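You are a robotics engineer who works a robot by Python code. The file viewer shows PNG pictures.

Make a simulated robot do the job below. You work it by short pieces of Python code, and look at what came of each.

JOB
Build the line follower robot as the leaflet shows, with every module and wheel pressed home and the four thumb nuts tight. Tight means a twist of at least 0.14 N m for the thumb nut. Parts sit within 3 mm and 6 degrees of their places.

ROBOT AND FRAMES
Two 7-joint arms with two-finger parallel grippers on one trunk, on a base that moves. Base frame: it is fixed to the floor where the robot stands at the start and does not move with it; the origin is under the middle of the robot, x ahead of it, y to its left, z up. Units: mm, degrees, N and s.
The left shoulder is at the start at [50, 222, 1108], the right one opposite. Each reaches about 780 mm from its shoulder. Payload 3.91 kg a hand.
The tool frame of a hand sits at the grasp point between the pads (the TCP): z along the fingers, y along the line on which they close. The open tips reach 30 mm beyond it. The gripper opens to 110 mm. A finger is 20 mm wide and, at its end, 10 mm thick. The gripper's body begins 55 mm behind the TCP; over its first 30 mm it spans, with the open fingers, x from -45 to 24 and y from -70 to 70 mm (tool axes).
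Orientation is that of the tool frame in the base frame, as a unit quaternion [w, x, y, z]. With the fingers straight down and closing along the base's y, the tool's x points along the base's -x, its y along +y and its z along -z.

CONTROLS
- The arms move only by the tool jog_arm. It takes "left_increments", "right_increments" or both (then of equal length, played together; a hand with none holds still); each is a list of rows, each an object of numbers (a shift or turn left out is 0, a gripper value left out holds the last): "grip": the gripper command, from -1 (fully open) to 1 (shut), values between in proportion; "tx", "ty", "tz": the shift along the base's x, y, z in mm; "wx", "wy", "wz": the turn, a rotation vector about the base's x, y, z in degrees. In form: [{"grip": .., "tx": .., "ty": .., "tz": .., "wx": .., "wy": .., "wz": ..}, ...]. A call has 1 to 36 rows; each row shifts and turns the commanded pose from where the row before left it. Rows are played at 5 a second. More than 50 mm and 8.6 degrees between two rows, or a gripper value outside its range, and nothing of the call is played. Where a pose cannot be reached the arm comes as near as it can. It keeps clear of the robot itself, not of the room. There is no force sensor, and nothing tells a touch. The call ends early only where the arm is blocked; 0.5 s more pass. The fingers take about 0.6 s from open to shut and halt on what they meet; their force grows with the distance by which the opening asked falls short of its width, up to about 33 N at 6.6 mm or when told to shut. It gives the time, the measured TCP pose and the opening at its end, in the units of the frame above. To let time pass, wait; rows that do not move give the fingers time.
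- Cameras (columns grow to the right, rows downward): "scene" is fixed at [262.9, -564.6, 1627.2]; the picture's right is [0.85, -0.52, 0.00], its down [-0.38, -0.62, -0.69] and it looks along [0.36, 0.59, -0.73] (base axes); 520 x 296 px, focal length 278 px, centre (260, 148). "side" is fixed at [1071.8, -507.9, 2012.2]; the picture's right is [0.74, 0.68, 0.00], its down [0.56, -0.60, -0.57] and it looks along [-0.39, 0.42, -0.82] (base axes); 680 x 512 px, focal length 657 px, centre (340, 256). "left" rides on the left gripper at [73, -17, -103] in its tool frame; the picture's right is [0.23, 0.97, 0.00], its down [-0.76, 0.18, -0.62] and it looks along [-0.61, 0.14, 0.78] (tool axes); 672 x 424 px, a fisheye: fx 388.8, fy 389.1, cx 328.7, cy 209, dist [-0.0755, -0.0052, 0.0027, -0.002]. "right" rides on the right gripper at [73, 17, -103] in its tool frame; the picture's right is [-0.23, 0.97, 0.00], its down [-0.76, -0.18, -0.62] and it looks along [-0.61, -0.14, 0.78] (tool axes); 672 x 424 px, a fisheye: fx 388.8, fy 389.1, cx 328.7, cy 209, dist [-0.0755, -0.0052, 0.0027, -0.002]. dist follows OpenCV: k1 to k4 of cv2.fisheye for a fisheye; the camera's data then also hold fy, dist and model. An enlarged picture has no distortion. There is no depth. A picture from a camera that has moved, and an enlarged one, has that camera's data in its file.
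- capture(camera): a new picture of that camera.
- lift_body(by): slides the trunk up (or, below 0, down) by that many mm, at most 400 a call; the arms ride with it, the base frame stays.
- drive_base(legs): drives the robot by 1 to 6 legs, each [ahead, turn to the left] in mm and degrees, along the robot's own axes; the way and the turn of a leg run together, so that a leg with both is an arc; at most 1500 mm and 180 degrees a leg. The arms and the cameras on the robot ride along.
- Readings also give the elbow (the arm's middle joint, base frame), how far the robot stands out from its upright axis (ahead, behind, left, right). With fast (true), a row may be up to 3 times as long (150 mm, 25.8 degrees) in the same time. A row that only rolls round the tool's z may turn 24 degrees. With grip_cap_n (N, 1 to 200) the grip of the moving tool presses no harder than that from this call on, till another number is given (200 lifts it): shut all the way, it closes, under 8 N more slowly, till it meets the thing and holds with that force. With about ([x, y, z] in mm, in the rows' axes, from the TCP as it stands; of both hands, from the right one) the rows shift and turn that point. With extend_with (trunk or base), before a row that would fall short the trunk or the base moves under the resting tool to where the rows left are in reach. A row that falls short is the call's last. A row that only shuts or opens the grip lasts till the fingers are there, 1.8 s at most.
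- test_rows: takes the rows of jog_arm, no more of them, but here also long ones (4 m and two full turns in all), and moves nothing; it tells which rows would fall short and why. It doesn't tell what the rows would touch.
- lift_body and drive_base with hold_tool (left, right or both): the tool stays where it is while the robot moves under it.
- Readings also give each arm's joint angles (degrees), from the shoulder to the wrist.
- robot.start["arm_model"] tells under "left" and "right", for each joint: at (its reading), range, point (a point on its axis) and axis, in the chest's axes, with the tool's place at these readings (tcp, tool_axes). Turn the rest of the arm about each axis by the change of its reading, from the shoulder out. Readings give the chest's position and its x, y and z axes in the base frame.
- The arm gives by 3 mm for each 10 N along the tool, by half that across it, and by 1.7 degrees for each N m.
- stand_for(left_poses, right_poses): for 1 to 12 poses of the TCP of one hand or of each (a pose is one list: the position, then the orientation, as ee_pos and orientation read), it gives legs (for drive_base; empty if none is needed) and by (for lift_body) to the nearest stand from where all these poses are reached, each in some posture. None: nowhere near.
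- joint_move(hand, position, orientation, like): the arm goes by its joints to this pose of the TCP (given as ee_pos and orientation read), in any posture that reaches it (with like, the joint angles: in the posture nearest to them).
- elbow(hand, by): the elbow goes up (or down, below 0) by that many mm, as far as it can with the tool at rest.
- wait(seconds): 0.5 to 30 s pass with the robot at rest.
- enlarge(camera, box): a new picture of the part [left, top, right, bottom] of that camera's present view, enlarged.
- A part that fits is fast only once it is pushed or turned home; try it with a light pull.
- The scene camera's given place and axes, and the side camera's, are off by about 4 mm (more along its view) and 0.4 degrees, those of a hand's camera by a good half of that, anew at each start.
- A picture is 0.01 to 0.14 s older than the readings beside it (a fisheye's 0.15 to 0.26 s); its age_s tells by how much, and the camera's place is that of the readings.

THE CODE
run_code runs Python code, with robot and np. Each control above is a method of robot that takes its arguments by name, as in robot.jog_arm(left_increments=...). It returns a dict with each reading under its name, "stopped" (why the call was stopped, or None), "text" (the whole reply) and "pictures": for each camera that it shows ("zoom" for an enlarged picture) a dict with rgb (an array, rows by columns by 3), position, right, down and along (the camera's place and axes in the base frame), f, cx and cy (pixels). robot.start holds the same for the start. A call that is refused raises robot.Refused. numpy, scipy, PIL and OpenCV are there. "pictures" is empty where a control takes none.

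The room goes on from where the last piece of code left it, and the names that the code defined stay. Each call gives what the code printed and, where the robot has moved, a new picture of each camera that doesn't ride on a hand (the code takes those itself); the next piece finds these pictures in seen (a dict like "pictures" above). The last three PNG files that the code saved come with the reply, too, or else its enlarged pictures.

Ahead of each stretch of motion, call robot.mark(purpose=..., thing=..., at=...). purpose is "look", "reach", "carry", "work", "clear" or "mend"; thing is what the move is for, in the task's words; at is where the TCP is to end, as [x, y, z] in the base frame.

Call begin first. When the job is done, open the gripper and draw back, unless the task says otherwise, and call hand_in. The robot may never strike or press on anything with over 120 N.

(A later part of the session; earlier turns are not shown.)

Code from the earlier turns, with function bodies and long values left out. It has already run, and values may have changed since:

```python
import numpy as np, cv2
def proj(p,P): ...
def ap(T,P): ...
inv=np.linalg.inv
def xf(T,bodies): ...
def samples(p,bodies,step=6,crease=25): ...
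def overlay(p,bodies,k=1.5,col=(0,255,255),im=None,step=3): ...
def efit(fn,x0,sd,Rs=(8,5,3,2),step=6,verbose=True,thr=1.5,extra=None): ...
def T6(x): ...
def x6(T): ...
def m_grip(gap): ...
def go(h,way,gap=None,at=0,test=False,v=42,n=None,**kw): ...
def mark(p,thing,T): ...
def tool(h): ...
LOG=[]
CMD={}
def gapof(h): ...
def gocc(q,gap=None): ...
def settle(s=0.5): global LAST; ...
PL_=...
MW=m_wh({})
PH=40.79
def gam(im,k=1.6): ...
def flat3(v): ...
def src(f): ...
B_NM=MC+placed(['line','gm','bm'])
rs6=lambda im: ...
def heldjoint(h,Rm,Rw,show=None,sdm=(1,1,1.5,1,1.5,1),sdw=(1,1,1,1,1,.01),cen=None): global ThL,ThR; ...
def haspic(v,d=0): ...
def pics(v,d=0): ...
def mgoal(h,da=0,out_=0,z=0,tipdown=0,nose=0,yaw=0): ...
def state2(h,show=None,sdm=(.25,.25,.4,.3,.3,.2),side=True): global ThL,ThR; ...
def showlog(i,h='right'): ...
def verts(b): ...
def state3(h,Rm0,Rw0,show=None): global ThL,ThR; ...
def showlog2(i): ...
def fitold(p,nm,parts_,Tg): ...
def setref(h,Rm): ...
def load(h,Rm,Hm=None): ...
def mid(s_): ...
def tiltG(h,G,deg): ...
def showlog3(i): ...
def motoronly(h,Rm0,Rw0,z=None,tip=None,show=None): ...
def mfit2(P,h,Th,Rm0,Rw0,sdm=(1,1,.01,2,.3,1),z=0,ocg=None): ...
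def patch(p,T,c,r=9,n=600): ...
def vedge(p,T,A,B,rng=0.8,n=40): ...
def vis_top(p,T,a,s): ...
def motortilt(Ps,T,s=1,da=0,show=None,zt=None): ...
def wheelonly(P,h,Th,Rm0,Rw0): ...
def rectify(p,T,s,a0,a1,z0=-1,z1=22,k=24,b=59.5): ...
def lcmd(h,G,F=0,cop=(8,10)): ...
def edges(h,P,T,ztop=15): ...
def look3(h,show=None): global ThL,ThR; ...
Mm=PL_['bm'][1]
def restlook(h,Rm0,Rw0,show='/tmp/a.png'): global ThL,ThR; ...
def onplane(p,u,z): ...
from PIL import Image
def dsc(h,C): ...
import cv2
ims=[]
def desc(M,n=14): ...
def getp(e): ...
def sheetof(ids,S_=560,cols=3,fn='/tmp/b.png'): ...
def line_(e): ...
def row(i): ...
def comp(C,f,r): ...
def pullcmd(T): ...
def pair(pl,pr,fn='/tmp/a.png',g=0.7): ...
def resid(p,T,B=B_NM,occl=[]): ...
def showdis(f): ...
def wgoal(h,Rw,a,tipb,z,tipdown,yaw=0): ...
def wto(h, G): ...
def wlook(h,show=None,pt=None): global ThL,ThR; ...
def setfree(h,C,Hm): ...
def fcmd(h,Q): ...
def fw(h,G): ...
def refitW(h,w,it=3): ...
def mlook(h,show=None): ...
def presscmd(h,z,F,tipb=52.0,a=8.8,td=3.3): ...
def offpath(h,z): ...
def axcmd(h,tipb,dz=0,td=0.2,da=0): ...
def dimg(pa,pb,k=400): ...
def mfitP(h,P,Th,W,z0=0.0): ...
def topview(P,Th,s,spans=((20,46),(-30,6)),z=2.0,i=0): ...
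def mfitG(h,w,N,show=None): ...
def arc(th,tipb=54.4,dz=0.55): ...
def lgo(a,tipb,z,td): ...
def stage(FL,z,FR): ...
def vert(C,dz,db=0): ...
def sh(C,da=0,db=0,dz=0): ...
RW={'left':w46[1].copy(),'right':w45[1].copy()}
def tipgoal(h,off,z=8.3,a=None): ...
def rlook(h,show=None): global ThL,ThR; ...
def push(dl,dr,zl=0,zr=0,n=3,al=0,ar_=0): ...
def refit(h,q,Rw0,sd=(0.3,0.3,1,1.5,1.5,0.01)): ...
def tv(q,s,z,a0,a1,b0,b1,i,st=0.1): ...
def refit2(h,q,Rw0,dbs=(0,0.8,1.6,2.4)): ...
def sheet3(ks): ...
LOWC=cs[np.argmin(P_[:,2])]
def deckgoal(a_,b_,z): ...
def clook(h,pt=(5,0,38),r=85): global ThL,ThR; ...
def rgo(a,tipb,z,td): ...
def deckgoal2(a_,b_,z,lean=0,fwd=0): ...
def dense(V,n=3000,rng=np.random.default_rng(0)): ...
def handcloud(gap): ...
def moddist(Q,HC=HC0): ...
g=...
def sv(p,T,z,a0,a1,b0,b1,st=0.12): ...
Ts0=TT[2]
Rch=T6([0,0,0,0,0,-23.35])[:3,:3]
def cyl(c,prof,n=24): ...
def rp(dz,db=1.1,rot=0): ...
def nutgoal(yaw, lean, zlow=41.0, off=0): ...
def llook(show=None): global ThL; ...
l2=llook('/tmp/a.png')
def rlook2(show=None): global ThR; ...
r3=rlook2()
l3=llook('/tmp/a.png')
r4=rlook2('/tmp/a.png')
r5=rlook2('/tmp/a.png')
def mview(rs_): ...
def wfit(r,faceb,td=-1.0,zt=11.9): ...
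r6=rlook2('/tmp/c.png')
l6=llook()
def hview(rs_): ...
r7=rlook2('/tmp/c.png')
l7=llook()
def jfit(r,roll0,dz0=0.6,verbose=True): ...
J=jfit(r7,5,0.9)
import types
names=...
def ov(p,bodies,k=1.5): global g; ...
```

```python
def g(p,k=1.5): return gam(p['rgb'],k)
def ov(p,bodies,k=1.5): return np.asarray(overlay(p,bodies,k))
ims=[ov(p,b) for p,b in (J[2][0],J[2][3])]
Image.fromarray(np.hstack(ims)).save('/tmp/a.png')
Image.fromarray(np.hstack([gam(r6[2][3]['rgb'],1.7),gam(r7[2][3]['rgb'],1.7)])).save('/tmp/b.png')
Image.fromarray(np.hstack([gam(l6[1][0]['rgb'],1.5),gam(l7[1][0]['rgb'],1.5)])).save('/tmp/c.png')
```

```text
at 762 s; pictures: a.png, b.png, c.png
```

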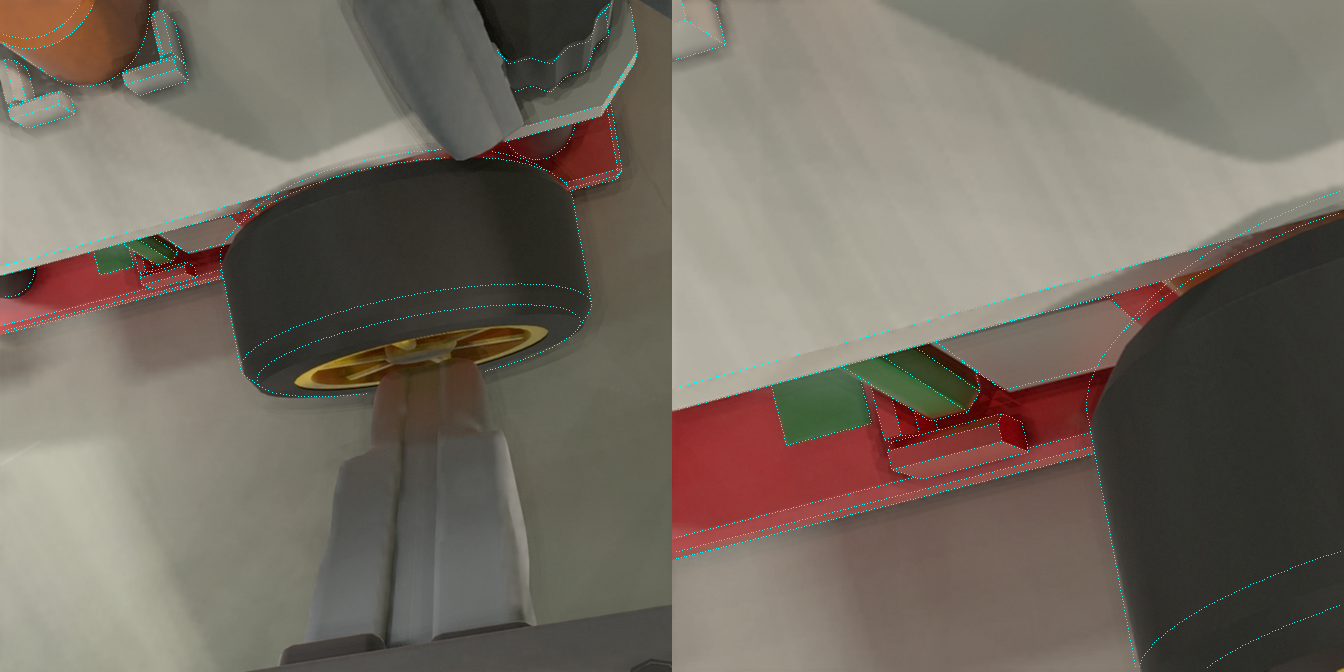

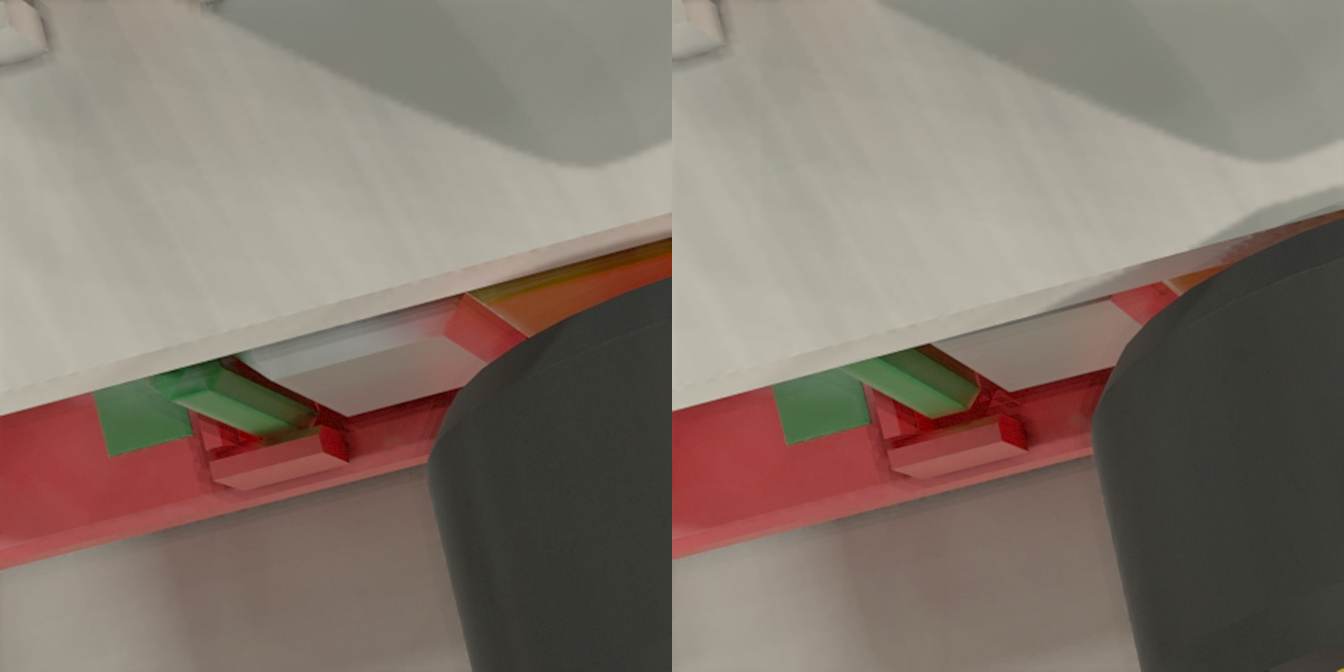

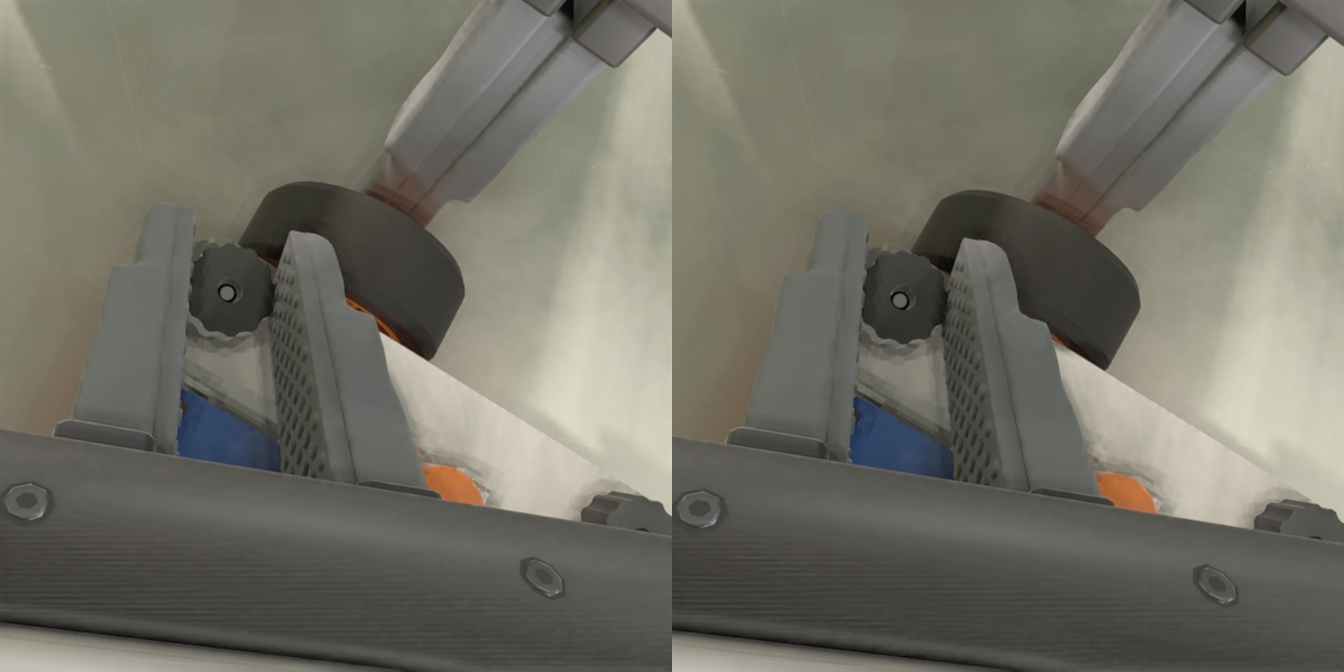

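```python
def faceview(r,cen,td,i=4,s=-1,rec=0.55):
    ax=np.array([0,-s*np.cos(np.radians(td)),-np.sin(np.radians(td))]); ea=np.array([1.,0,0]); ez=np.cross(ea,ax)*(-s); ez*=np.sign(ez[2])
    U,V_=np.meshgrid(np.arange(-24,24,0.1),np.arange(24,-24,-0.1))
    pts=np.asarray(cen)+ax*rec+U.reshape(-1,1)*ea+V_.reshape(-1,1)*ez
    p=r[2][i]; uv_=np.asarray(proj(p,ap(r[3],pts)))[:,:2].astype(np.float32)
    return gam(cv2.remap(p['rgb'],uv_[:,0].reshape(U.shape),uv_[:,1].reshape(U.shape),cv2.INTER_CUBIC),1.6)
Image.fromarray(np.hstack([faceview(r3,(28.4,-93.7,12.0),-0.3),faceview(r6,(28.4,-91.4,11.9),-0.4),faceview(r7,(28.2,-90.3,15.3),5.3)])).save('/tmp/a.png')
for n_,r_ in (('r3',r3),('r4',r4),('r5',r5),('r6',r6),('r7',r7)):
    print(n_, x6(r_[1]))
print(len(LOG), LOG[-1] if len(LOG) else None)
```

```text
r3 [  28.6  -120.16   32.08 -110.75 -109.68  -30.06]
r4 [  28.7  -120.27   30.03 -110.41 -109.    -30.12]
r5 [  28.27 -117.04   31.97 -110.37 -108.97  -30.02]
r6 [  27.83 -115.8    31.71 -110.48 -108.91  -30.08]
r7 [  28.47 -114.94   32.47 -110.67 -109.1   -29.81]
322 ({'left': array([[ -0.04,  -1.  ,  -0.04, 719.18],
       [ -0.72,   0.06,  -0.69, 328.03],
       [  0.69,   0.  ,  -0.72, 911.29],
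       [  0.  ,   0.  ,   0.  ,   1.  ]]), 'right': array([[  0.35,   0.91,   0.2 , 665.97],
       [  0.78,  -0.41,   0.47, 268.57],
       [  0.51,  -0.01,  -0.86, 875.1 ],
       [  0.  ,   0.  ,   0.  ,   1.  ]])}, {'stopped': None, 'text': "time_s: 761.1\nleft_ee_pos: [718.8, 329.0, 910.5]\nleft_orientation: [-0.271, -0.639, 0.674, -0.255]\nleft_finger_gap: 20.1\nleft_joint angles: [87.4, 4.6, -100.1, 47.5, -41.7, 65.9, -77.4]\nleft_elbow: [469.3, 577.5, 1089.6]\nright_ee_pos: [666.7, 266.3, 874.5]\nright_orientation: [-0.142, 0.809, 0.527, 0.22]\nright_finger_gap: 0.1\nright_joint angles: [80.6, 50.6, -92.4, 111.4, -105.1, 53.3, 11.7]\nright_elbow: [537.7, -91.7, 1076.0]\nright joints allow a turn about the tool's z of: [160.0, -180.0]\ntrunk travel left (down, up): [-351.0, 132.0]\nrobot x, y, heading: [187.1, 276.4, 14.2]\nstands out: [622.0, 293.0, 295.0, 501.0]\nchest position: [185.3, 273.7, 1108.3]\nchest axes: [[0.9705, 0.2412, -0.0003], [-0.2412, 0.9705, 0.0001], [0.0003, 0.0, 1.0]]", 'time_s': 761.1, 'left_ee_pos': [718.8, 329.0, 910.5], 'left_orientation': [-0.271, -0.639, 0.674, -0.255], 'left_finger_gap': 20.1, 'left_joint angles': [87.4, 4.6, -100.1, 47.5, -41.7, 65.9, -77.4], 'left_elbow': [469.3, 577.5, 1089.6], 'right_ee_pos': [666.7, 266.3, 874.5], 'right_orientation': [-0.142, 0.809, 0.527, 0.22], 'right_finger_gap': 0.1, 'right_joint angles': [80.6, 50.6, -92.4, 111.4, -105.1, 53.3, 11.7], 'right_elbow': [537.7, -91.7, 1076.0], "right joints allow a turn about the tool's z of": [160.0, -180.0], 'trunk travel left (down, up)': [-351.0, 132.0], 'robot x, y, heading': [187.1, 276.4, 14.2], 'stands out': [622.0, 293.0, 295.0, 501.0], 'chest position': [185.3, 273.7, 1108.3], 'chest axes': [[0.9705, 0.2412, -0.0003], [-0.2412, 0.9705, 0.0001], [0.0003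, 0.0, 1.0]]})
at 762 s; pictures: a.png
```

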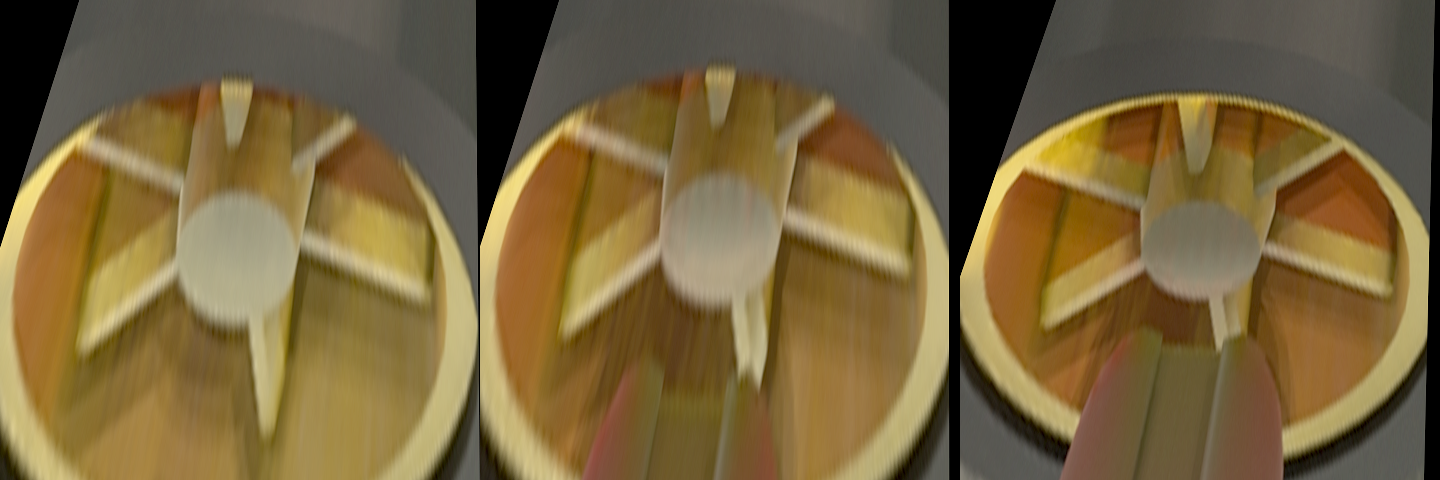

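```python
Tc=np.eye(4); Tc[:3,:3]=Rch; Tc[:3,3]=Ts0[:3,3]
out=[]
for i,(C_,r_) in enumerate(LOG):
    t=r_.get('time_s')
    if t is None or t<440: continue
    s_=''
    for h in ('left','right'):
        H=inv(Tc)@C_[h]; tip=ap(H,(0,0,30))
        s_+='%s%4.0f%5.0f%4.0f l%2.0f g%2.0f|'%(h[0],*tip,np.degrees(np.arccos(-H[2,2])),r_[h+'_finger_gap'])
    out.append('%3.0f %s'%(t,s_))
print(len(out)); print('\n'.join(out[:100]))
```

```text
code464:9: RuntimeWarning: invalid value encountered in arccos
  s_+='%s%4.0f%5.0f%4.0f l%2.0f g%2.0f|'%(h[0],*tip,np.degrees(np.arccos(-H[2,2])),r_[h+'_finger_gap'])
185
441 l-103  -12  10 l45 g29|r  79 -176  94 l 0 g33|
442 l-103  -12   8 l45 g29|r  79 -176  94 l 0 g33|
443 l-103  -12   7 l45 g29|r  79 -176  94 l 0 g33|
444 l-102  -12   5 l45 g29|r  79 -176  94 l 0 g33|
445 l-105  -12  14 l45 g29|r  79 -176  94 l 0 g33|
447 l-105  -11  10 l45 g29|r  79 -176  94 l 0 g33|
448 l-104  -11  10 l45 g29|r  79 -176  94 l 0 g33|
450 l-104  -11   9 l45 g29|r  79 -176  94 l 0 g33|
451 l-104  -11  12 l45 g29|r  79 -176  94 l 0 g33|
452 l-104  -11   9 l45 g42|r  79 -176  94 l 0 g33|
454 l -17   14  74 lnan g32|r  79 -176  94 l 0 g33|
456 l -16   14  49 l 0 g21|r  79 -176  94 l 0 g33|
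458 l -16   14  54 l 0 g21|r  79 -176  94 l 0 g33|
460 l -15   14  45 l 0 g21|r  79 -176  94 l 0 g33|
461 l -15   14  51 l 0 g21|r  79 -176  94 l 0 g33|
462 l -15   14  48 l 0 g31|r  79 -176  94 l 0 g33|
465 l-247  -12 129 l 0 g80|r  39   -8  54 l 0 g33|
467 l-247  -12 129 l 0 g80|r  38   -9  41 l 0 g33|
469 l-247  -12 129 l 0 g80|r  38   -9  46 l 0 g33|
470 l-247  -12 129 l 0 g80|r  38   -9  45 l 0 g37|
473 l-247  -12 129 l 0 g80|r 118 -336  16 l 0 g32|
475 l-247  -12 129 l 0 g80|r 118 -337  -9 l 0 g20|
478 l-247  -12 129 l 0 g80|r -10  -39  55 l 0 g20|
480 l-247  -12 129 l 0 g80|r -10  -40  42 l 0 g20|
482 l-247  -12 129 l 0 g80|r -10  -40  47 l 0 g20|
483 l-247  -12 129 l 0 g80|r -10  -40  46 l 0 g30|
487 l-247  -12 129 l 0 g80|r -26 -438  27 l12 g55|
489 l-247  -12 129 l 0 g80|r -26 -438  -4 l12 g44|
493 l-247  -12 129 l 0 g80|r -57  -10  61 l12 g44|
496 l-247  -12 129 l 0 g80|r -55  -11  48 l12 g44|
497 l-247  -12 129 l 0 g80|r -55  -11  53 l12 g44|
498 l-247  -12 129 l 0 g80|r -55  -11  52 l12 g52|
503 l-247  -12 129 l 0 g80|r 180 -652  27 l35 g78|
506 l-247  -12 129 l 0 g80|r 183 -668  -7 l35 g63|
510 l-247  -12 129 l 0 g80|r -32 -181  15 l55 g63|
512 l-247  -12 129 l 0 g80|r -32 -181   6 l55 g74|
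516 l -33 -171  41 l25 g80|r 146 -412  21 l55 g78|
519 l -26 -185   5 l25 g63|r 136 -393  -5 l55 g64|
523 l  27   93  10 l29 g63|r 104 -201  12 l35 g64|
524 l  27   93  10 l29 g63|r 104 -201   7 l35 g64|
525 l  27   93  10 l29 g63|r 104 -201   6 l35 g64|
529 l  27   93  10 l29 g63|r 102 -199   6 l25 g73|
530 l  27   93  10 l29 g63|r 102 -199   6 l25 g63|
534 l  26   85   3 l29 g63|r  30 -110  10 l25 g63|
535 l  26   85   3 l29 g63|r  30 -101   5 l25 g63|
537 l  26   77   3 l29 g63|r  29  -95   5 l25 g63|
538 l  26   76   2 l29 g63|r  29  -94   4 l25 g63|
539 l  27   74   3 l29 g63|r  29  -92   5 l25 g63|
540 l  27   72   4 l29 g63|r  29  -90   5 l25 g63|
542 l  27   67   4 l29 g63|r  29  -88   5 l25 g63|
543 l  27   67   4 l29 g63|r  29  -85   5 l25 g63|
544 l  27   66   4 l29 g63|r  29  -84   5 l25 g63|
545 l  27   69   4 l29 g63|r  29  -88   5 l25 g63|
546 l  27   70   4 l29 g63|r  29  -89   5 l25 g63|
548 l  27   70   4 l29 g63|r  29  -89   5 l25 g74|
549 l  26   74   4 l29 g63|r  29  -89   5 l25 g74|
550 l  26   77   4 l29 g63|r  29  -89   5 l25 g74|
553 l  26   94   4 l29 g77|r  29 -102   5 l25 g74|
554 l  26   75   7 l36 g77|r  29  -82   6 l33 g74|
558 l  26   75   7 l36 g77|r  29  -82   8 l33 g64|
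560 l  26   75   7 l36 g77|r  29  -82   5 l33 g63|
561 l  26   75   7 l36 g77|r  29  -82   3 l33 g63|
562 l  26   75   7 l36 g77|r  29  -82   1 l33 g63|
563 l  26   75   7 l36 g77|r  29  -82   1 l32 g63|
565 l  26   75   7 l36 g77|r  29  -82  13 l33 g63|
566 l  26   75   7 l36 g77|r  29  -82   8 l33 g63|
568 l  26   75   7 l36 g77|r  29  -82   4 l33 g63|
569 l  26   75   7 l36 g77|r  29  -82   2 l32 g63|
570 l  26   75   7 l36 g77|r  29  -83   1 l32 g63|
572 l  26   75   7 l36 g77|r  29  -82   5 l33 g63|
572 l  26   75   7 l36 g77|r  29  -82   5 l33 g64|
574 l  26   75   7 l36 g77|r  29  -82   8 l32 g64|
576 l  26   75   7 l36 g77|r  29  -82   9 l32 g64|
577 l  26   75   7 l36 g77|r  29  -82   6 l32 g64|
578 l  26   75   7 l36 g77|r  29  -82   5 l32 g64|
580 l  26   75   7 l36 g77|r  29  -82   2 l31 g64|
582 l  26   75   7 l36 g77|r  29  -82   6 l33 g72|
583 l  26   75   7 l36 g77|r  29  -82   6 l33 g64|
585 l  26   75   7 l36 g77|r  29  -82   7 l32 g64|
587 l  26   75   7 l36 g64|r  29  -82   7 l32 g64|
589 l  26   74   8 l35 g64|r  29  -82   7 l32 g64|
592 l  26  105  40 l35 g64|r  30 -113  40 l32 g64|
595 l  26   74  16 l34 g64|r  29  -81  16 l32 g64|
596 l  25   74  15 l34 g64|r  29  -81   9 l32 g64|
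597 l  25   74  15 l34 g64|r  29  -82   6 l32 g64|
598 l  25   74  15 l34 g64|r  29  -82   4 l31 g64|
600 l  25   74  15 l34 g64|r  29  -82   3 l31 g64|
601 l  25   74  15 l34 g64|r  29  -82   3 l31 g64|
602 l  25   74  15 l34 g64|r  29  -82   8 l31 g64|
604 l  25   75   9 l34 g64|r  29  -82   8 l31 g64|
605 l  26   75   5 l34 g64|r  29  -82   8 l31 g64|
606 l  26   75   4 l34 g64|r  29  -82   8 l31 g64|
608 l  25   74   9 l34 g64|r  29  -82   8 l31 g64|
609 l  25   75  17 l34 g64|r  29  -82  16 l31 g63|
611 l  26   75   9 l34 g64|r  29  -82  16 l31 g63|
612 l  26   75   6 l34 g64|r  29  -82  16 l31 g63|
613 l  26   75   5 l34 g64|r  29  -82  16 l31 g63|
614 l  26   75   7 l34 g64|r  29  -82  16 l31 g63|
616 l  26   75   7 l34 g74|r  29  -82  16 l31 g63|
618 l  26   75   7 l34 g64|r  29  -82  16 l31 g63|
at 762 s; pictures: none, as the robot has not moved
```

```python
print('\n'.join(out[100:]))
```

```text
619 l  26   74   9 l34 g64|r  29  -82  16 l31 g63|
621 l  26   75   6 l34 g69|r  29  -82  16 l31 g63|
622 l  26   75   6 l34 g63|r  29  -82  16 l31 g63|
624 l  26   75   6 l34 g63|r  29  -82  16 l31 g63|
625 l  27   75   4 l33 g63|r  29  -82  16 l31 g63|
626 l  26   75   6 l34 g63|r  29  -82  16 l31 g63|
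627 l  26   75   6 l34 g63|r  28  -83   8 l31 g63|
628 l  26   75   6 l34 g63|r  29  -82   5 l30 g63|
630 l  26   75   3 l33 g63|r  29  -82   5 l30 g63|
631 l  27   75  -0 l32 g63|r  29  -82   5 l30 g63|
632 l  26   75   5 l34 g63|r  29  -82   5 l30 g63|
634 l  26   75   6 l34 g73|r  29  -82   5 l30 g63|
636 l  26   75   6 l34 g64|r  29  -82   5 l30 g63|
637 l  26   75   7 l34 g64|r  29  -82   5 l30 g63|
638 l  26   75  16 l34 g64|r  28  -82  16 l30 g63|
640 l  26   75   9 l33 g64|r  28  -83   8 l30 g63|
641 l  26   75   6 l33 g64|r  27  -82   6 l30 g63|
643 l  26   75   4 l32 g64|r  27  -83   3 l29 g63|
644 l  26   75   4 l32 g64|r  27  -83   5 l30 g63|
646 l  26   75   6 l33 g64|r  27  -83   7 l30 g63|
647 l  26   75   6 l33 g72|r  27  -83   7 l30 g63|
648 l  26   75   6 l33 g65|r  27  -83   7 l30 g63|
650 l  26   75   8 l33 g65|r  27  -83   7 l30 g63|
651 l  26   75   8 l33 g64|r  27  -83   7 l30 g63|
652 l  26   76   5 l33 g64|r  28  -83   6 l30 g63|
653 l  26   83   7 l31 g64|r  28  -90   8 l28 g63|
655 l  26   83   6 l33 g64|r  39  -81  39 l27 g63|
657 l  26   83   6 l33 g64|r  39  -79  32 l25 g63|
658 l  25   90   7 l31 g64|r  40  -81  33 l25 g63|
661 l   7   99  24 l30 g64|r  10  -91  23 l27 g63|
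663 l   6   84  23 l30 g64|r   9  -76  22 l28 g63|
664 l   7   83  20 l29 g64|r   9  -76  20 l28 g63|
666 l   7   82  14 l29 g64|r   9  -75  14 l27 g63|
667 l   7   83  12 l28 g64|r   9  -75  12 l27 g63|
669 l   7   98  22 l30 g64|r  10  -91  22 l28 g63|
671 l  25   94   5 l32 g64|r  29  -85   5 l31 g63|
673 l  25   86   5 l32 g64|r  29  -78   4 l31 g63|
675 l  25   86   7 l32 g64|r  29  -78   7 l31 g63|
678 l  23   86  15 l32 g64|r  40  -80  38 l28 g63|
680 l  25   85   7 l32 g64|r  40  -80  38 l28 g63|
682 l   6   96  23 l30 g64|r  40  -80  38 l28 g63|
684 l   6   82  24 l30 g64|r  39  -79  37 l28 g63|
685 l   6   82  21 l29 g64|r  40  -80  35 l28 g63|
687 l   7   82  18 l29 g64|r  40  -80  34 l27 g63|
688 l   7   83  16 l29 g64|r  40  -80  33 l27 g63|
690 l   7   97  23 l30 g64|r  40  -80  38 l27 g63|
693 l  26   92   6 l32 g64|r  29  -86   4 l31 g63|
695 l  25   88   6 l32 g64|r  29  -86   4 l31 g63|
696 l  26   86   6 l32 g64|r  29  -86   4 l31 g63|
697 l  26   86   6 l32 g64|r  29  -86   4 l31 g63|
698 l  26   86   6 l32 g64|r  28  -84   3 l31 g63|
700 l  26   86   6 l32 g64|r  28  -79   5 l30 g63|
702 l  26   86   6 l32 g64|r  29  -76   5 l30 g63|
703 l  26   86   6 l32 g64|r  29  -76   5 l30 g64|
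704 l  25   84   6 l32 g64|r  29  -73   5 l30 g64|
707 l  25  113   4 l32 g73|r  29 -100   4 l30 g73|
709 l  25  109   3 l32 g 0|r  29  -96   3 l30 g 0|
711 l  25  106   3 l32 g 0|r  29  -94   4 l30 g 0|
712 l  25  106   3 l32 g 0|r  29  -96   3 l30 g 0|
714 l  25  105   3 l32 g 0|r  29  -96   3 l30 g 0|
716 l  29   50  49 l32 g 0|r  27  -75   6 l31 g74|
719 l  29   50  49 l32 g 0|r  27  -78   6 l31 g63|
722 l  31  -43  50 l40 g 0|r  27  -78   6 l31 g63|
723 l  32  -45  42 l40 g 0|r  27  -78   6 l31 g63|
726 l  32  -45  42 l40 g 0|r  27  -85   7 l30 g63|
730 l  30   45  48 l33 g 0|r   7  -96  23 l28 g63|
732 l  30   45  47 l33 g 0|r   6  -82  23 l28 g63|
733 l  30   45  46 l33 g 0|r   7  -81  21 l28 g63|
734 l  30   45  46 l33 g 0|r   7  -81  18 l28 g63|
736 l  30   45  46 l33 g 0|r   7  -82  16 l28 g63|
738 l  30   45  50 l33 g 0|r   7  -96  23 l28 g63|
740 l  30   45  50 l33 g 0|r  26  -91   8 l31 g63|
742 l  30   45  50 l33 g 0|r  27  -90   7 l31 g63|
743 l  30   45  50 l33 g 0|r  27  -87   6 l31 g63|
745 l  30   45  50 l33 g 0|r  27  -85   6 l31 g63|
746 l  30   45  50 l33 g 0|r  27  -85   6 l31 g64|
747 l  30   45  50 l33 g 0|r  27  -82   6 l31 g64|
748 l  30   45  50 l33 g 0|r  27  -82   6 l31 g73|
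751 l  57  -51  63 l44 g33|r  27 -110   6 l31 g 0|
753 l  58  -58  47 l44 g33|r  27 -106   6 l31 g 0|
754 l  58  -58  47 l44 g20|r  27 -106   6 l31 g 0|
756 l  58  -57  49 l44 g20|r  27 -106   6 l31 g 0|
758 l  58  -57  49 l44 g20|r  26 -102   9 l31 g 0|
759 l  58  -57  49 l44 g20|r  26 -100   9 l31 g 0|
761 l  58  -57  49 l44 g20|r  26  -98   9 l31 g 0|
at 762 s; pictures: none, as the robot has not moved
```

```python
Cd=sh(CMD['right'],0,-0.3,-2.0)
mark('mend','right motor',Cd)
go('right',[Cd],n=4); settle()
r8=rlook2('/tmp/c.png')
mview([r6,r7,r8]); hview([r6,r7,r8])
```

```text
t=762.5 right cmd [665.85 268.3  873.1 ] psi -114.2 off [-0.1  0.  -1.2] [-0.4 -0.3  0.3] gap 0.1 J [  80   51  -92  111 -105   53   12]
right wheel tip [ 29.68 -50.28  15.71] face [ 29.1  -91.05  14.67] hub gap -0.26 tipdown -1.45 yaw 0.81 | motor da -0.01 out -0.51 z 0.25 roll 0.25 yaw -0.15
   corner [ 28.5  -91.28   9.52] off face 0.23 cmd-TCP [-2.21  1.25  2.27] chassis [685.78 385.61 840.85  -0.33  -0.52 -23.35] tool tilt 30.67
at 763 s; pictures: scene, side, c.png, b.png, a.png
```

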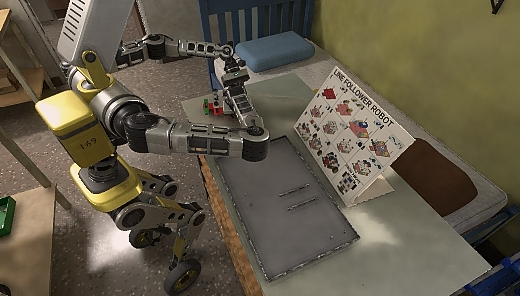

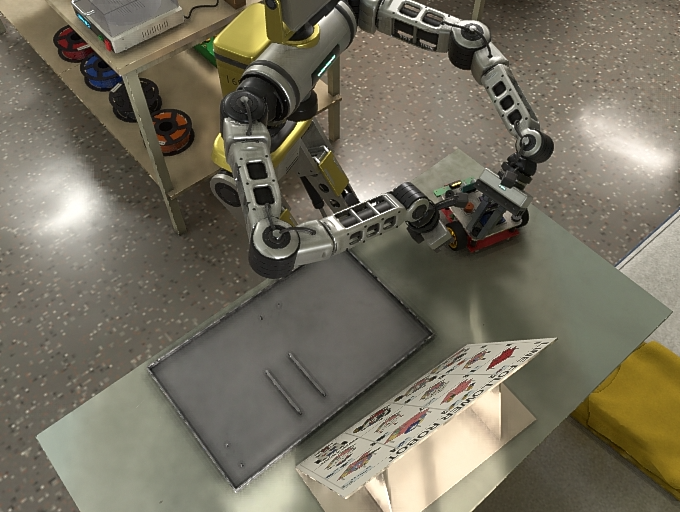

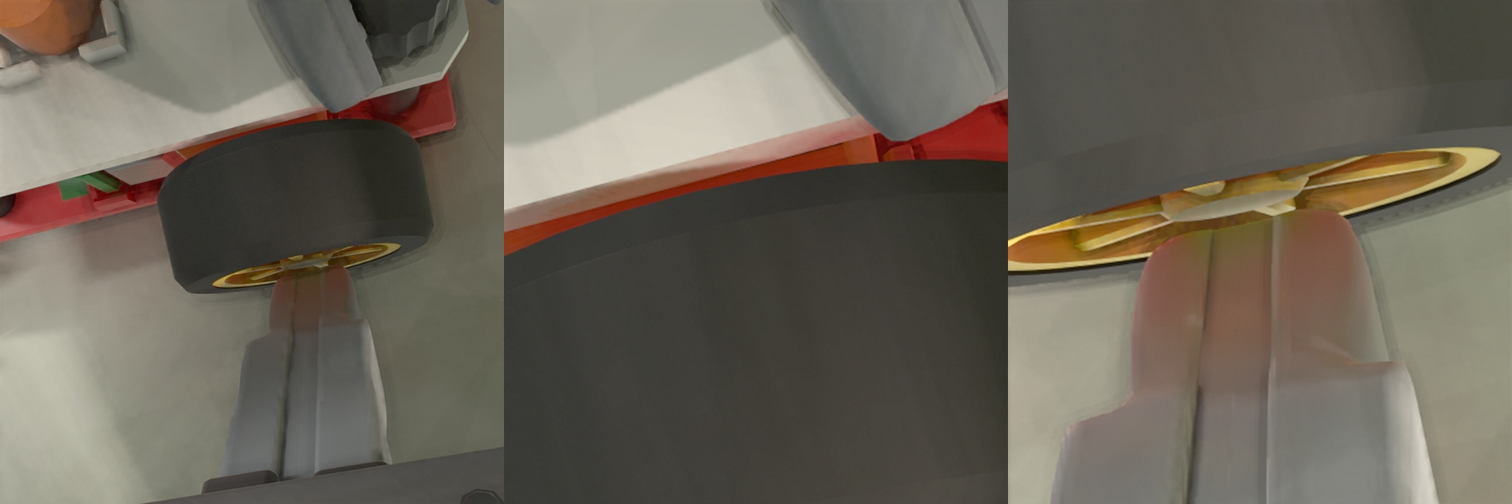

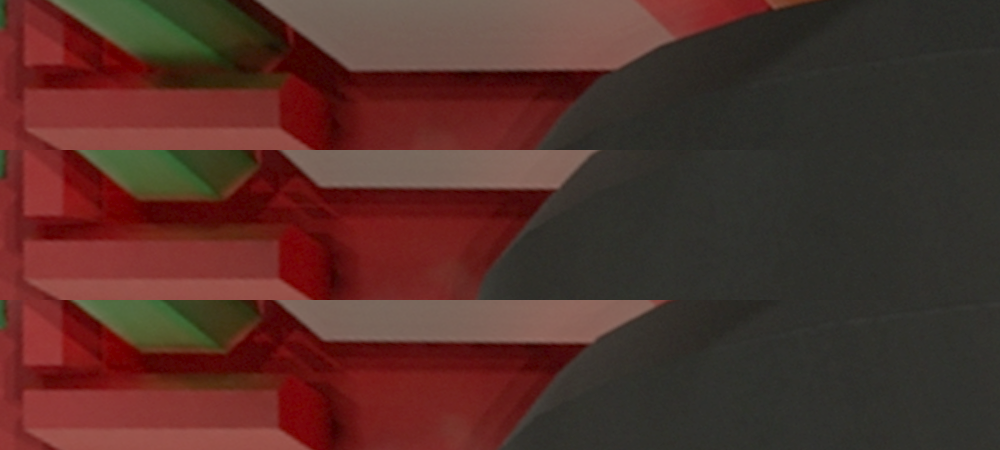

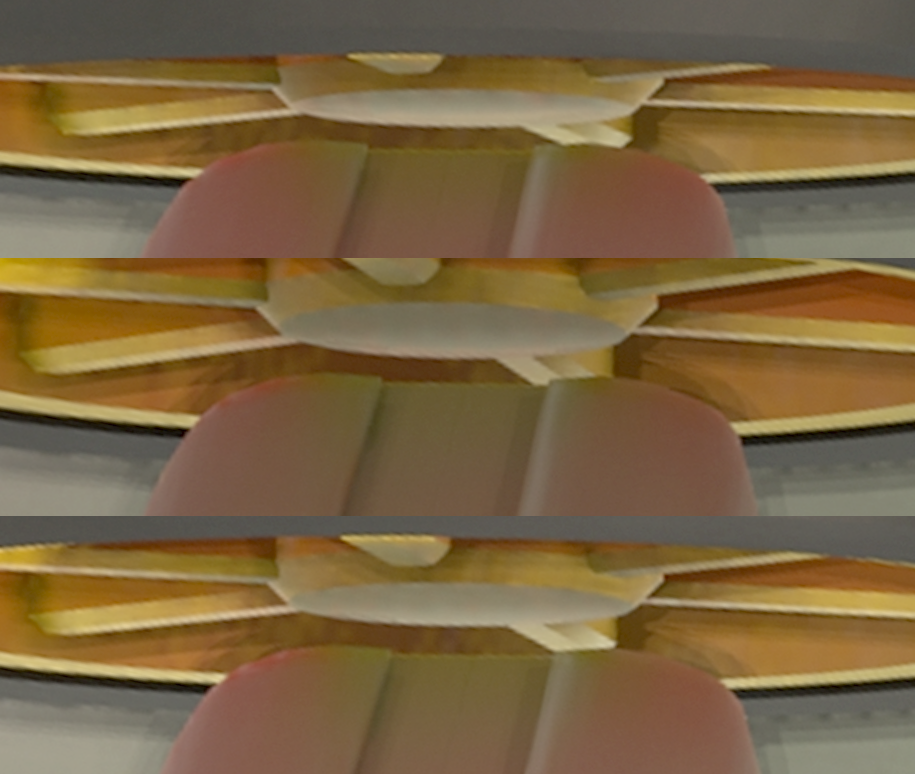

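```python
for ro,dz in ((1,1.0),(1,2.0)): J8=jfit(r8,ro,dz)
Cd=sh(CMD['right'],0,-3.5,0)
go('right',[Cd],n=4); settle()
RW['right']=wgoal('right',RW['right'],28.1,50.8,12,-1)
r9=rlook2('/tmp/c.png')
mview([r6,r8,r9]); hview([r6,r8,r9])
```

```text
motor da 0.27 in 0.27 z 1.16 rollin 0.95 pitch 0.63 yaw 0.18 | wheel face [ 28.63 -90.88  13.5 ] tipdown 0.48 rel [ 0.01  0.02  0.07 -0.48 -0.36 -0.  ]
motor da -0.07 in 0.34 z 1.57 rollin 1.06 pitch 1.90 yaw 0.10 | wheel face [ 28.59 -90.88  13.49] tipdown 0.48 rel [-0.09 -0.01  0.01 -0.59 -0.26 -0.  ]
 t=764.2 right cmd [664.46 265.08 873.1 ] psi -114.2 off [-0.2  1.2 -1.4] [-0.1 -0.3  0.4] gap 0.1 J [  80   51  -92  112 -106   53   12]
right wheel tip [ 27.95 -49.7   10.8 ] face [ 28.12 -90.48   9.72] hub gap -0.83 tipdown -1.51 yaw -0.24 | motor da -0.22 out -0.58 z 0.42 roll 1.29 yaw 0.46
   corner [ 27.79 -92.36   9.35] off face 1.88 cmd-TCP [-1.63 -1.02  2.62] chassis [685.35 384.13 841.1   -0.56  -0.56 -23.61] tool tilt 31.09
at 765 s; pictures: scene, side, c.png, b.png, a.png
```

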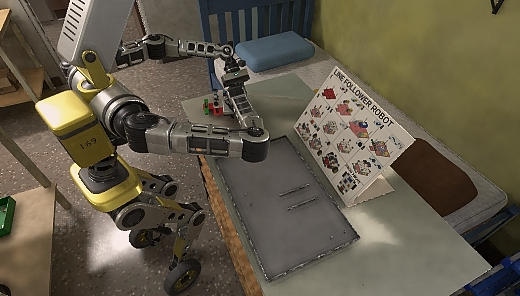

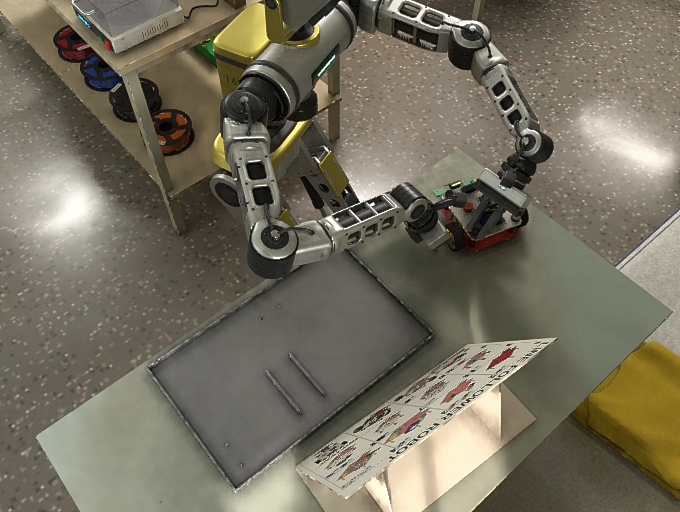

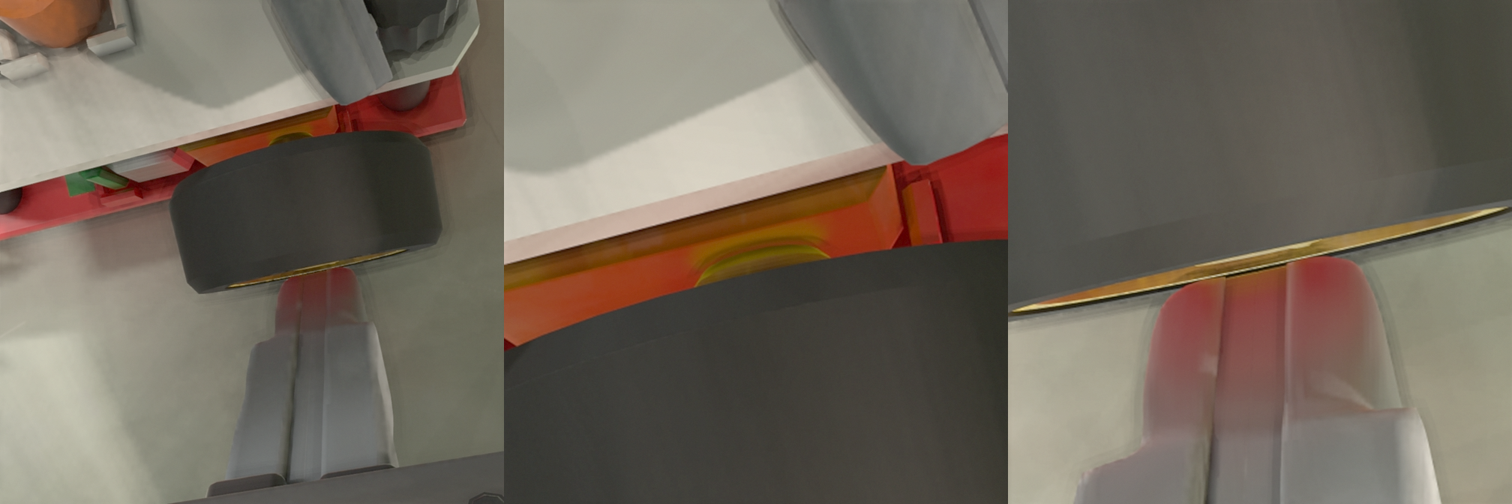

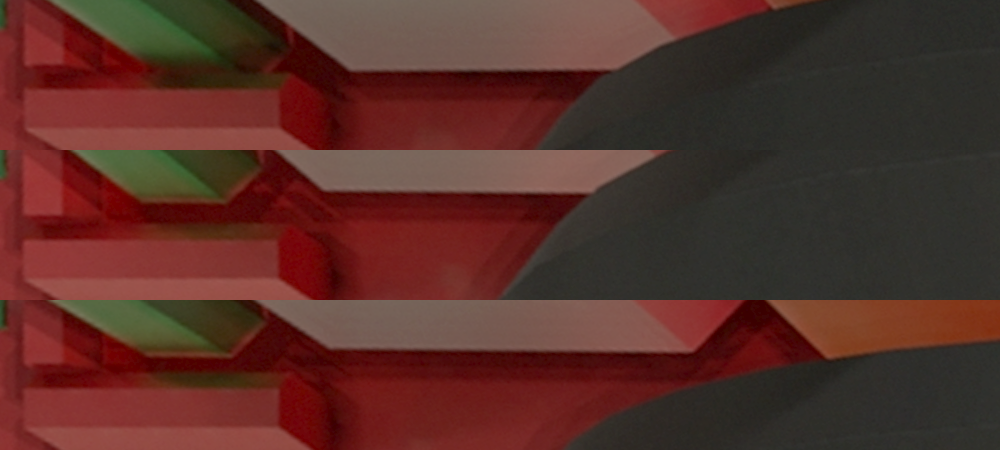

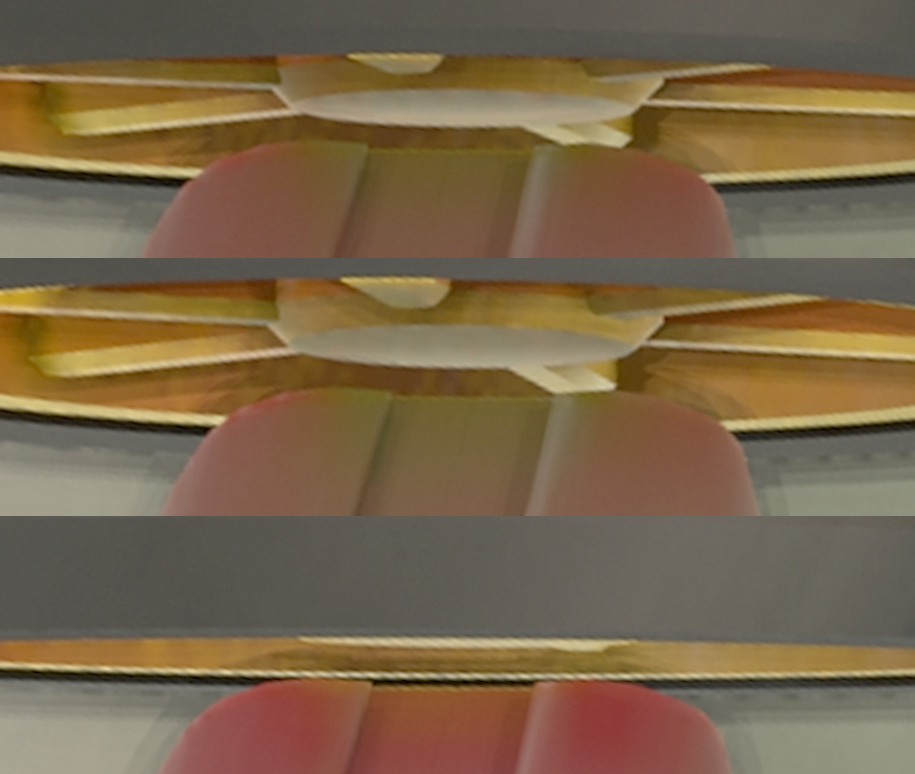

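```python
for ro,dz in ((-4,1.1),(-3,0.5),(-4,1.6)): J9=jfit(r9,ro,dz)
G_=m_grip(40)
print(type(G_),len(G_),type(G_[0]), (G_[0].keys() if isinstance(G_[0],dict) else len(G_[0])))
H_=handcloud(40)
for z0 in range(30,-60,-5):
    m_=(np.abs(H_[:,2]-z0)<1.5)&(H_[:,1]>0)
    if m_.any(): print(z0,'x %.1f %.1f'%(H_[m_,0].min(),H_[m_,0].max()),'y-20: %.1f %.1f'%(H_[m_,1].min()-20,H_[m_,1].max()-20))
for z0 in range(-60,-200,-10):
    m_=(np.abs(H_[:,2]-z0)<3)
    if m_.any(): print(z0,'x %.1f %.1f'%(H_[m_,0].min(),H_[m_,0].max()),'y %.1f %.1f'%(H_[m_,1].min(),H_[m_,1].max()))
Mm=PL_['gm'][1]
for b_ in Mm:
    v=b_['v'] if isinstance(b_,dict) and 'v' in b_ else (b_[0] if not isinstance(b_,dict) else None)
    if v is not None: print('motor part',np.min(v,0).round(1),np.max(v,0).round(1))
    else: print(b_.keys())
```

```text
motor da -0.40 in 0.71 z 1.03 rollin -4.14 pitch 2.17 yaw 0.10 | wheel face [ 28.02 -91.85   8.89] tipdown -4.68 rel [ 0.12 -0.17 -0.39 -0.55 -0.09  0.  ]
motor da -0.33 in 0.56 z 1.11 rollin -3.79 pitch 2.07 yaw -0.01 | wheel face [ 28.08 -91.77   9.38] tipdown -3.65 rel [ 0.05 -0.07 -0.18  0.13 -0.05 -0.  ]
motor da 0.45 in -0.03 z 3.01 rollin -3.90 pitch 1.55 yaw -0.21 | wheel face [ 28.85 -92.13  11.53] tipdown -4.56 rel [-0.18  0.06  0.15 -0.68 -0.29 -0.  ]
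Traceback (most recent call last):
  File "code468", line 3, in <module>
    print(type(G_),len(G_),type(G_[0]), (G_[0].keys() if isinstance(G_[0],dict) else len(G_[0])))
                                                                                     ~~~^^^^^^^
TypeError: object of type 'Occ' has no len()
at 765 s; pictures: none, as the robot has not moved
```

```python
H_=handcloud(40)
for z0 in range(30,-60,-5):
    m_=(np.abs(H_[:,2]-z0)<1.5)&(H_[:,1]>0)
    if m_.any(): print(z0,'x %.1f %.1f'%(H_[m_,0].min(),H_[m_,0].max()),'y-20: %.1f %.1f'%(H_[m_,1].min()-20,H_[m_,1].max()-20))
for z0 in range(-60,-200,-10):
    m_=(np.abs(H_[:,2]-z0)<3)
    if m_.any(): print(z0,'x %.1f %.1f'%(H_[m_,0].min(),H_[m_,0].max()),'y %.1f %.1f'%(H_[m_,1].min(),H_[m_,1].max()))
Mm=PL_['gm'][1]
print(vars(Mm[0]).keys(), vars(G_[0]).keys())
def bb(b_):
    d=vars(b_)
    for k in ('V','v','verts','P'):
        if k in d: return np.min(d[k],0).round(1),np.max(d[k],0).round(1)
for b_ in Mm: print('motor',bb(b_))
for b_ in MW: print('wheel',bb(b_))
for b_ in G_: print('grip',bb(b_))
print(len(B_NM))
for b_ in B_NM:
    lo,hi=bb(b_)
    if lo[1]<-35 and lo[2]<38: print('ch',lo,hi)
```

```text
30 x -10.5 10.5 y-20: -0.1 10.5
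25 x -10.5 10.5 y-20: -0.1 10.5
20 x -10.5 10.5 y-20: -0.1 10.5
15 x -10.5 10.5 y-20: -0.1 10.5
10 x -10.5 10.5 y-20: -0.1 10.5
5 x -12.0 12.0 y-20: -0.1 16.0
0 x -12.0 12.0 y-20: -0.1 16.0
-5 x -12.0 12.0 y-20: -0.1 16.0
-10 x -12.0 12.0 y-20: -0.1 16.0
-15 x -12.0 12.0 y-20: -0.1 16.0
-20 x -12.0 12.0 y-20: -0.1 16.0
-25 x -12.0 12.0 y-20: -0.1 16.0
-30 x -12.0 12.0 y-20: -0.1 16.0
-35 x -12.0 12.0 y-20: -0.1 16.0
-40 x -12.0 12.0 y-20: -0.1 16.0
-45 x -12.0 12.0 y-20: -0.1 16.0
-50 x -12.0 12.0 y-20: -0.1 16.0
-55 x -45.0 23.4 y-20: -19.8 37.0
-60 x -45.0 23.4 y -57.0 57.0
-70 x -45.0 23.4 y -57.0 57.0
-80 x -45.0 23.4 y -57.0 57.0
-90 x -45.0 23.4 y -57.0 57.0
-100 x -45.0 23.4 y -57.0 57.0
-110 x -45.0 23.4 y -57.0 57.0
Traceback (most recent call last):
  File "code469", line 9, in <module>
    print(vars(Mm[0]).keys(), vars(G_[0]).keys())
          ~~~~^^^^^^^
TypeError: vars() argument must have __dict__ attribute
at 765 s; pictures: none, as the robot has not moved
```

```python
print(type(Mm[0]), type(G_[0]).__mro__)
def bb(b_):
    v=np.asarray(b_ if isinstance(b_,np.ndarray) else (b_[0] if isinstance(b_,(tuple,list)) else list(vars(b_).values())[0]))
    v=v.reshape(-1,v.shape[-1])
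    return np.min(v,0).round(1),np.max(v,0).round(1)
for b_ in Mm: print('motor',*bb(b_))
for b_ in MW: print('wheel',*bb(b_))
print(len(B_NM))
for b_ in B_NM:
    try:
        lo,hi=bb(b_)
        if lo[1]<-30 and lo[2]<38: print('ch',lo,hi)
    except Exception as e: pass
```

```text
<class 'numpy.ndarray'> (<class 'Occ'>, <class 'object'>)
motor [-6.  -9.5  0. ] [32.   9.5 22.1]
motor [-26.5  -9.5   0.5] [-5.5  9.5 19.5]
motor [-32.   -9.5   0. ] [-26.    9.5  19.2]
motor [16.7 -9.6  7.5] [23.1 -9.6 13.9]
wheel [-32.4 -32.4   0. ] [32.4 32.4 23.7]
wheel [-24.  -24.   23.7] [24.  24.  23.7]
wheel [-20.9 -20.9  23.7] [20.9 20.9 23.7]
wheel [-6.  -6.  21.7] [ 6.   6.  31.8]
wheel [-2.7 -2.7 31.7] [ 2.7  2.7 40.8]
123
ch [-74.1 -63.   -4. ] [72. 63.  0.]
ch [-60.5 -52.5   0. ] [-55.6 -47.6  47. ]
ch [ 55.5 -52.5   0. ] [ 60.4 -47.6  47. ]
ch [-38.  -57.    0.1] [-30.  -43.    0.1]
ch [ 33.  -40.1   0. ] [ 42.9 -37.6   4.9]
ch [ 40.4 -45.3   0. ] [ 42.9 -40.    4.9]
ch [ 33.  -62.4   0. ] [ 42.9 -59.9   4.9]
ch [ 40.4 -60.    0. ] [ 42.9 -54.7   4.9]
ch [-26.9 -40.1   0. ] [-17.  -37.6   4.9]
ch [-26.9 -45.3   0. ] [-24.4 -40.    4.9]
ch [-26.9 -62.4   0. ] [-17.  -59.9   4.9]
ch [-26.9 -60.    0. ] [-24.4 -54.7   4.9]
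ch [-65.3 -56.8   0. ] [-51.5 -43.   35.1]
ch [-61.9 -53.4  35.1] [-54.9 -46.4  35.1]
ch [ 51.1 -56.9   0. ] [ 64.9 -43.1  35.1]
ch [ 54.5 -53.5  35.1] [ 61.5 -46.5  35.1]
ch [-73.  -63.4  34.5] [71.2 62.8 38.6]
at 765 s; pictures: none, as the robot has not moved
```

```python
l9=llook()
def nutview(l,c=(58,-50),z=50.0,i=1,R_=14):
    U,V_=np.meshgrid(np.arange(-R_,R_,0.06),np.arange(R_,-R_,-0.06))
    pts=np.stack([c[0]+U.ravel(),c[1]+V_.ravel(),np.full(U.size,z)],1)
    p=l[1][i]; uv_=np.asarray(proj(p,ap(l[2],pts)))[:,:2].astype(np.float32)
    return gam(cv2.remap(p['rgb'],uv_[:,0].reshape(U.shape),uv_[:,1].reshape(U.shape),cv2.INTER_CUBIC),1.8)
Image.fromarray(np.hstack([nutview(l) for l in (l2,l3,l9)])).save('/tmp/a.png')
idx=[i for i,(C_,r_) in enumerate(LOG) if 713<r_.get('time_s',0)<739]
for i in idx:
    C_,r_=LOG[i]; print(i,r_['time_s'],'L',x6(inv(Tc)@C_['left']),ap(inv(Tc)@C_['left'],LOWC).round(1),'R',x6(inv(Tc)@C_['right']),r_['right_finger_gap'])
for k in range(48,57):
    w=globals()['w%d'%k]; print(k,'tip',ap(w[1],(0,0,PH)).round(2),'td %.2f'%(-np.degrees(w[1][2,2])),x6(w[3]))
```

```text
left chassis [686.13 381.86 840.49  -0.95  -0.45 -23.68] TCP [ 54.09 -38.16  68.96] low [ 58.36 -50.43  40.13] nut in tool [-6.41  0.24 25.33] cmd-TCP [-2.58  0.2   1.73]
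296 713.6 L [  17.19  118.58   28.84  113.16 -121.62   46.73] [ 16.9 113.5  -3.9] R [  29.36 -111.13   29.34 -109.62 -110.42  -29.27] 0.0
297 716.4 L [  20.95   63.92   74.8   113.16 -121.62   46.73] [20.6 58.8 42. ] R [  27.56  -89.93   31.89 -109.94 -109.56  -30.03] 74.0
298 718.8 L [  20.95   63.92   74.8   113.16 -121.62   46.73] [20.6 58.8 42. ] R [  26.8   -93.14   31.89 -109.94 -109.56  -30.03] 63.4
299 721.7 L [  19.32  -28.28   73.03  111.37 -124.32   61.16] [ 24.7 -35.   41. ] R [  26.92  -92.98   31.93 -110.07 -109.26  -30.24] 63.4
300 723.4 L [  19.84  -29.98   64.53  111.37 -124.32   61.16] [ 25.2 -36.7  32.5] R [  26.92  -92.98   31.93 -110.07 -109.26  -30.24] 63.4
301 725.5 L [  19.84  -29.98   64.53  111.37 -124.32   61.16] [ 25.2 -36.7  32.5] R [  27.    -99.78   32.73 -110.69 -109.88  -29.39] 63.4
302 729.8 L [  21.63   58.97   73.27  112.41 -122.16   47.31] [21.5 53.8 40.5] R [   7.2  -110.47   49.47 -112.19 -110.97  -27.66] 63.4
303 731.5 L [  21.63   58.97   71.87  112.41 -122.16   47.31] [21.5 53.8 39.1] R [   6.47  -96.32   49.64 -112.11 -110.82  -27.84] 63.4
304 732.9 L [  21.63   58.97   70.87  112.41 -122.16   47.31] [21.5 53.8 38.1] R [   7.07  -95.22   47.34 -112.11 -110.82  -27.84] 63.4
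305 734.4 L [  21.63   58.97   70.87  112.41 -122.16   47.31] [21.5 53.8 38.1] R [   7.07  -95.38   44.31 -112.33 -111.04  -27.54] 63.4
306 735.7 L [  21.63   58.97   70.87  112.41 -122.16   47.31] [21.5 53.8 38.1] R [   7.07  -95.48   42.12 -112.42 -111.13  -27.4 ] 63.4
307 738.2 L [  21.63   58.97   74.87  112.41 -122.16   47.31] [21.5 53.8 42.1] R [   7.27 -110.22   49.14 -112.11 -110.82  -27.84] 63.4
48 tip [ 28.34 -51.47  13.05] td 0.53 [686.21 387.25 840.63   0.5   -0.23 -23.03]
49 tip [ 27.96 -50.72  13.11] td 0.38 [685.12 385.38 840.05   0.49  -0.42 -22.97]
50 tip [ 28.34 -54.54  12.23] td 1.23 [685.64 384.39 839.86   0.45  -0.21 -23.41]
51 tip [  9.39 -66.31  27.38] td 3.47 [685.42 383.51 840.85   0.36  -0.13 -23.34]
52 tip [  7.89 -52.75  27.44] td 3.08 [684.67 382.74 839.88   0.34  -0.11 -23.29]
53 tip [  9.12 -51.17  26.79] td 2.93 [685.28 383.36 839.72   0.28  -0.04 -23.36]
54 tip [  9.18 -51.01  25.71] td 2.72 [685.02 383.56 839.99   0.26  -0.06 -23.41]
55 tip [  9.21 -50.74  25.63] td 2.62 [685.04 383.09 839.92   0.36  -0.13 -23.31]
56 tip [  9.09 -65.98  26.03] td 3.16 [684.54 383.81 839.98   0.03  -0.07 -23.28]
at 765 s; pictures: a.png
```

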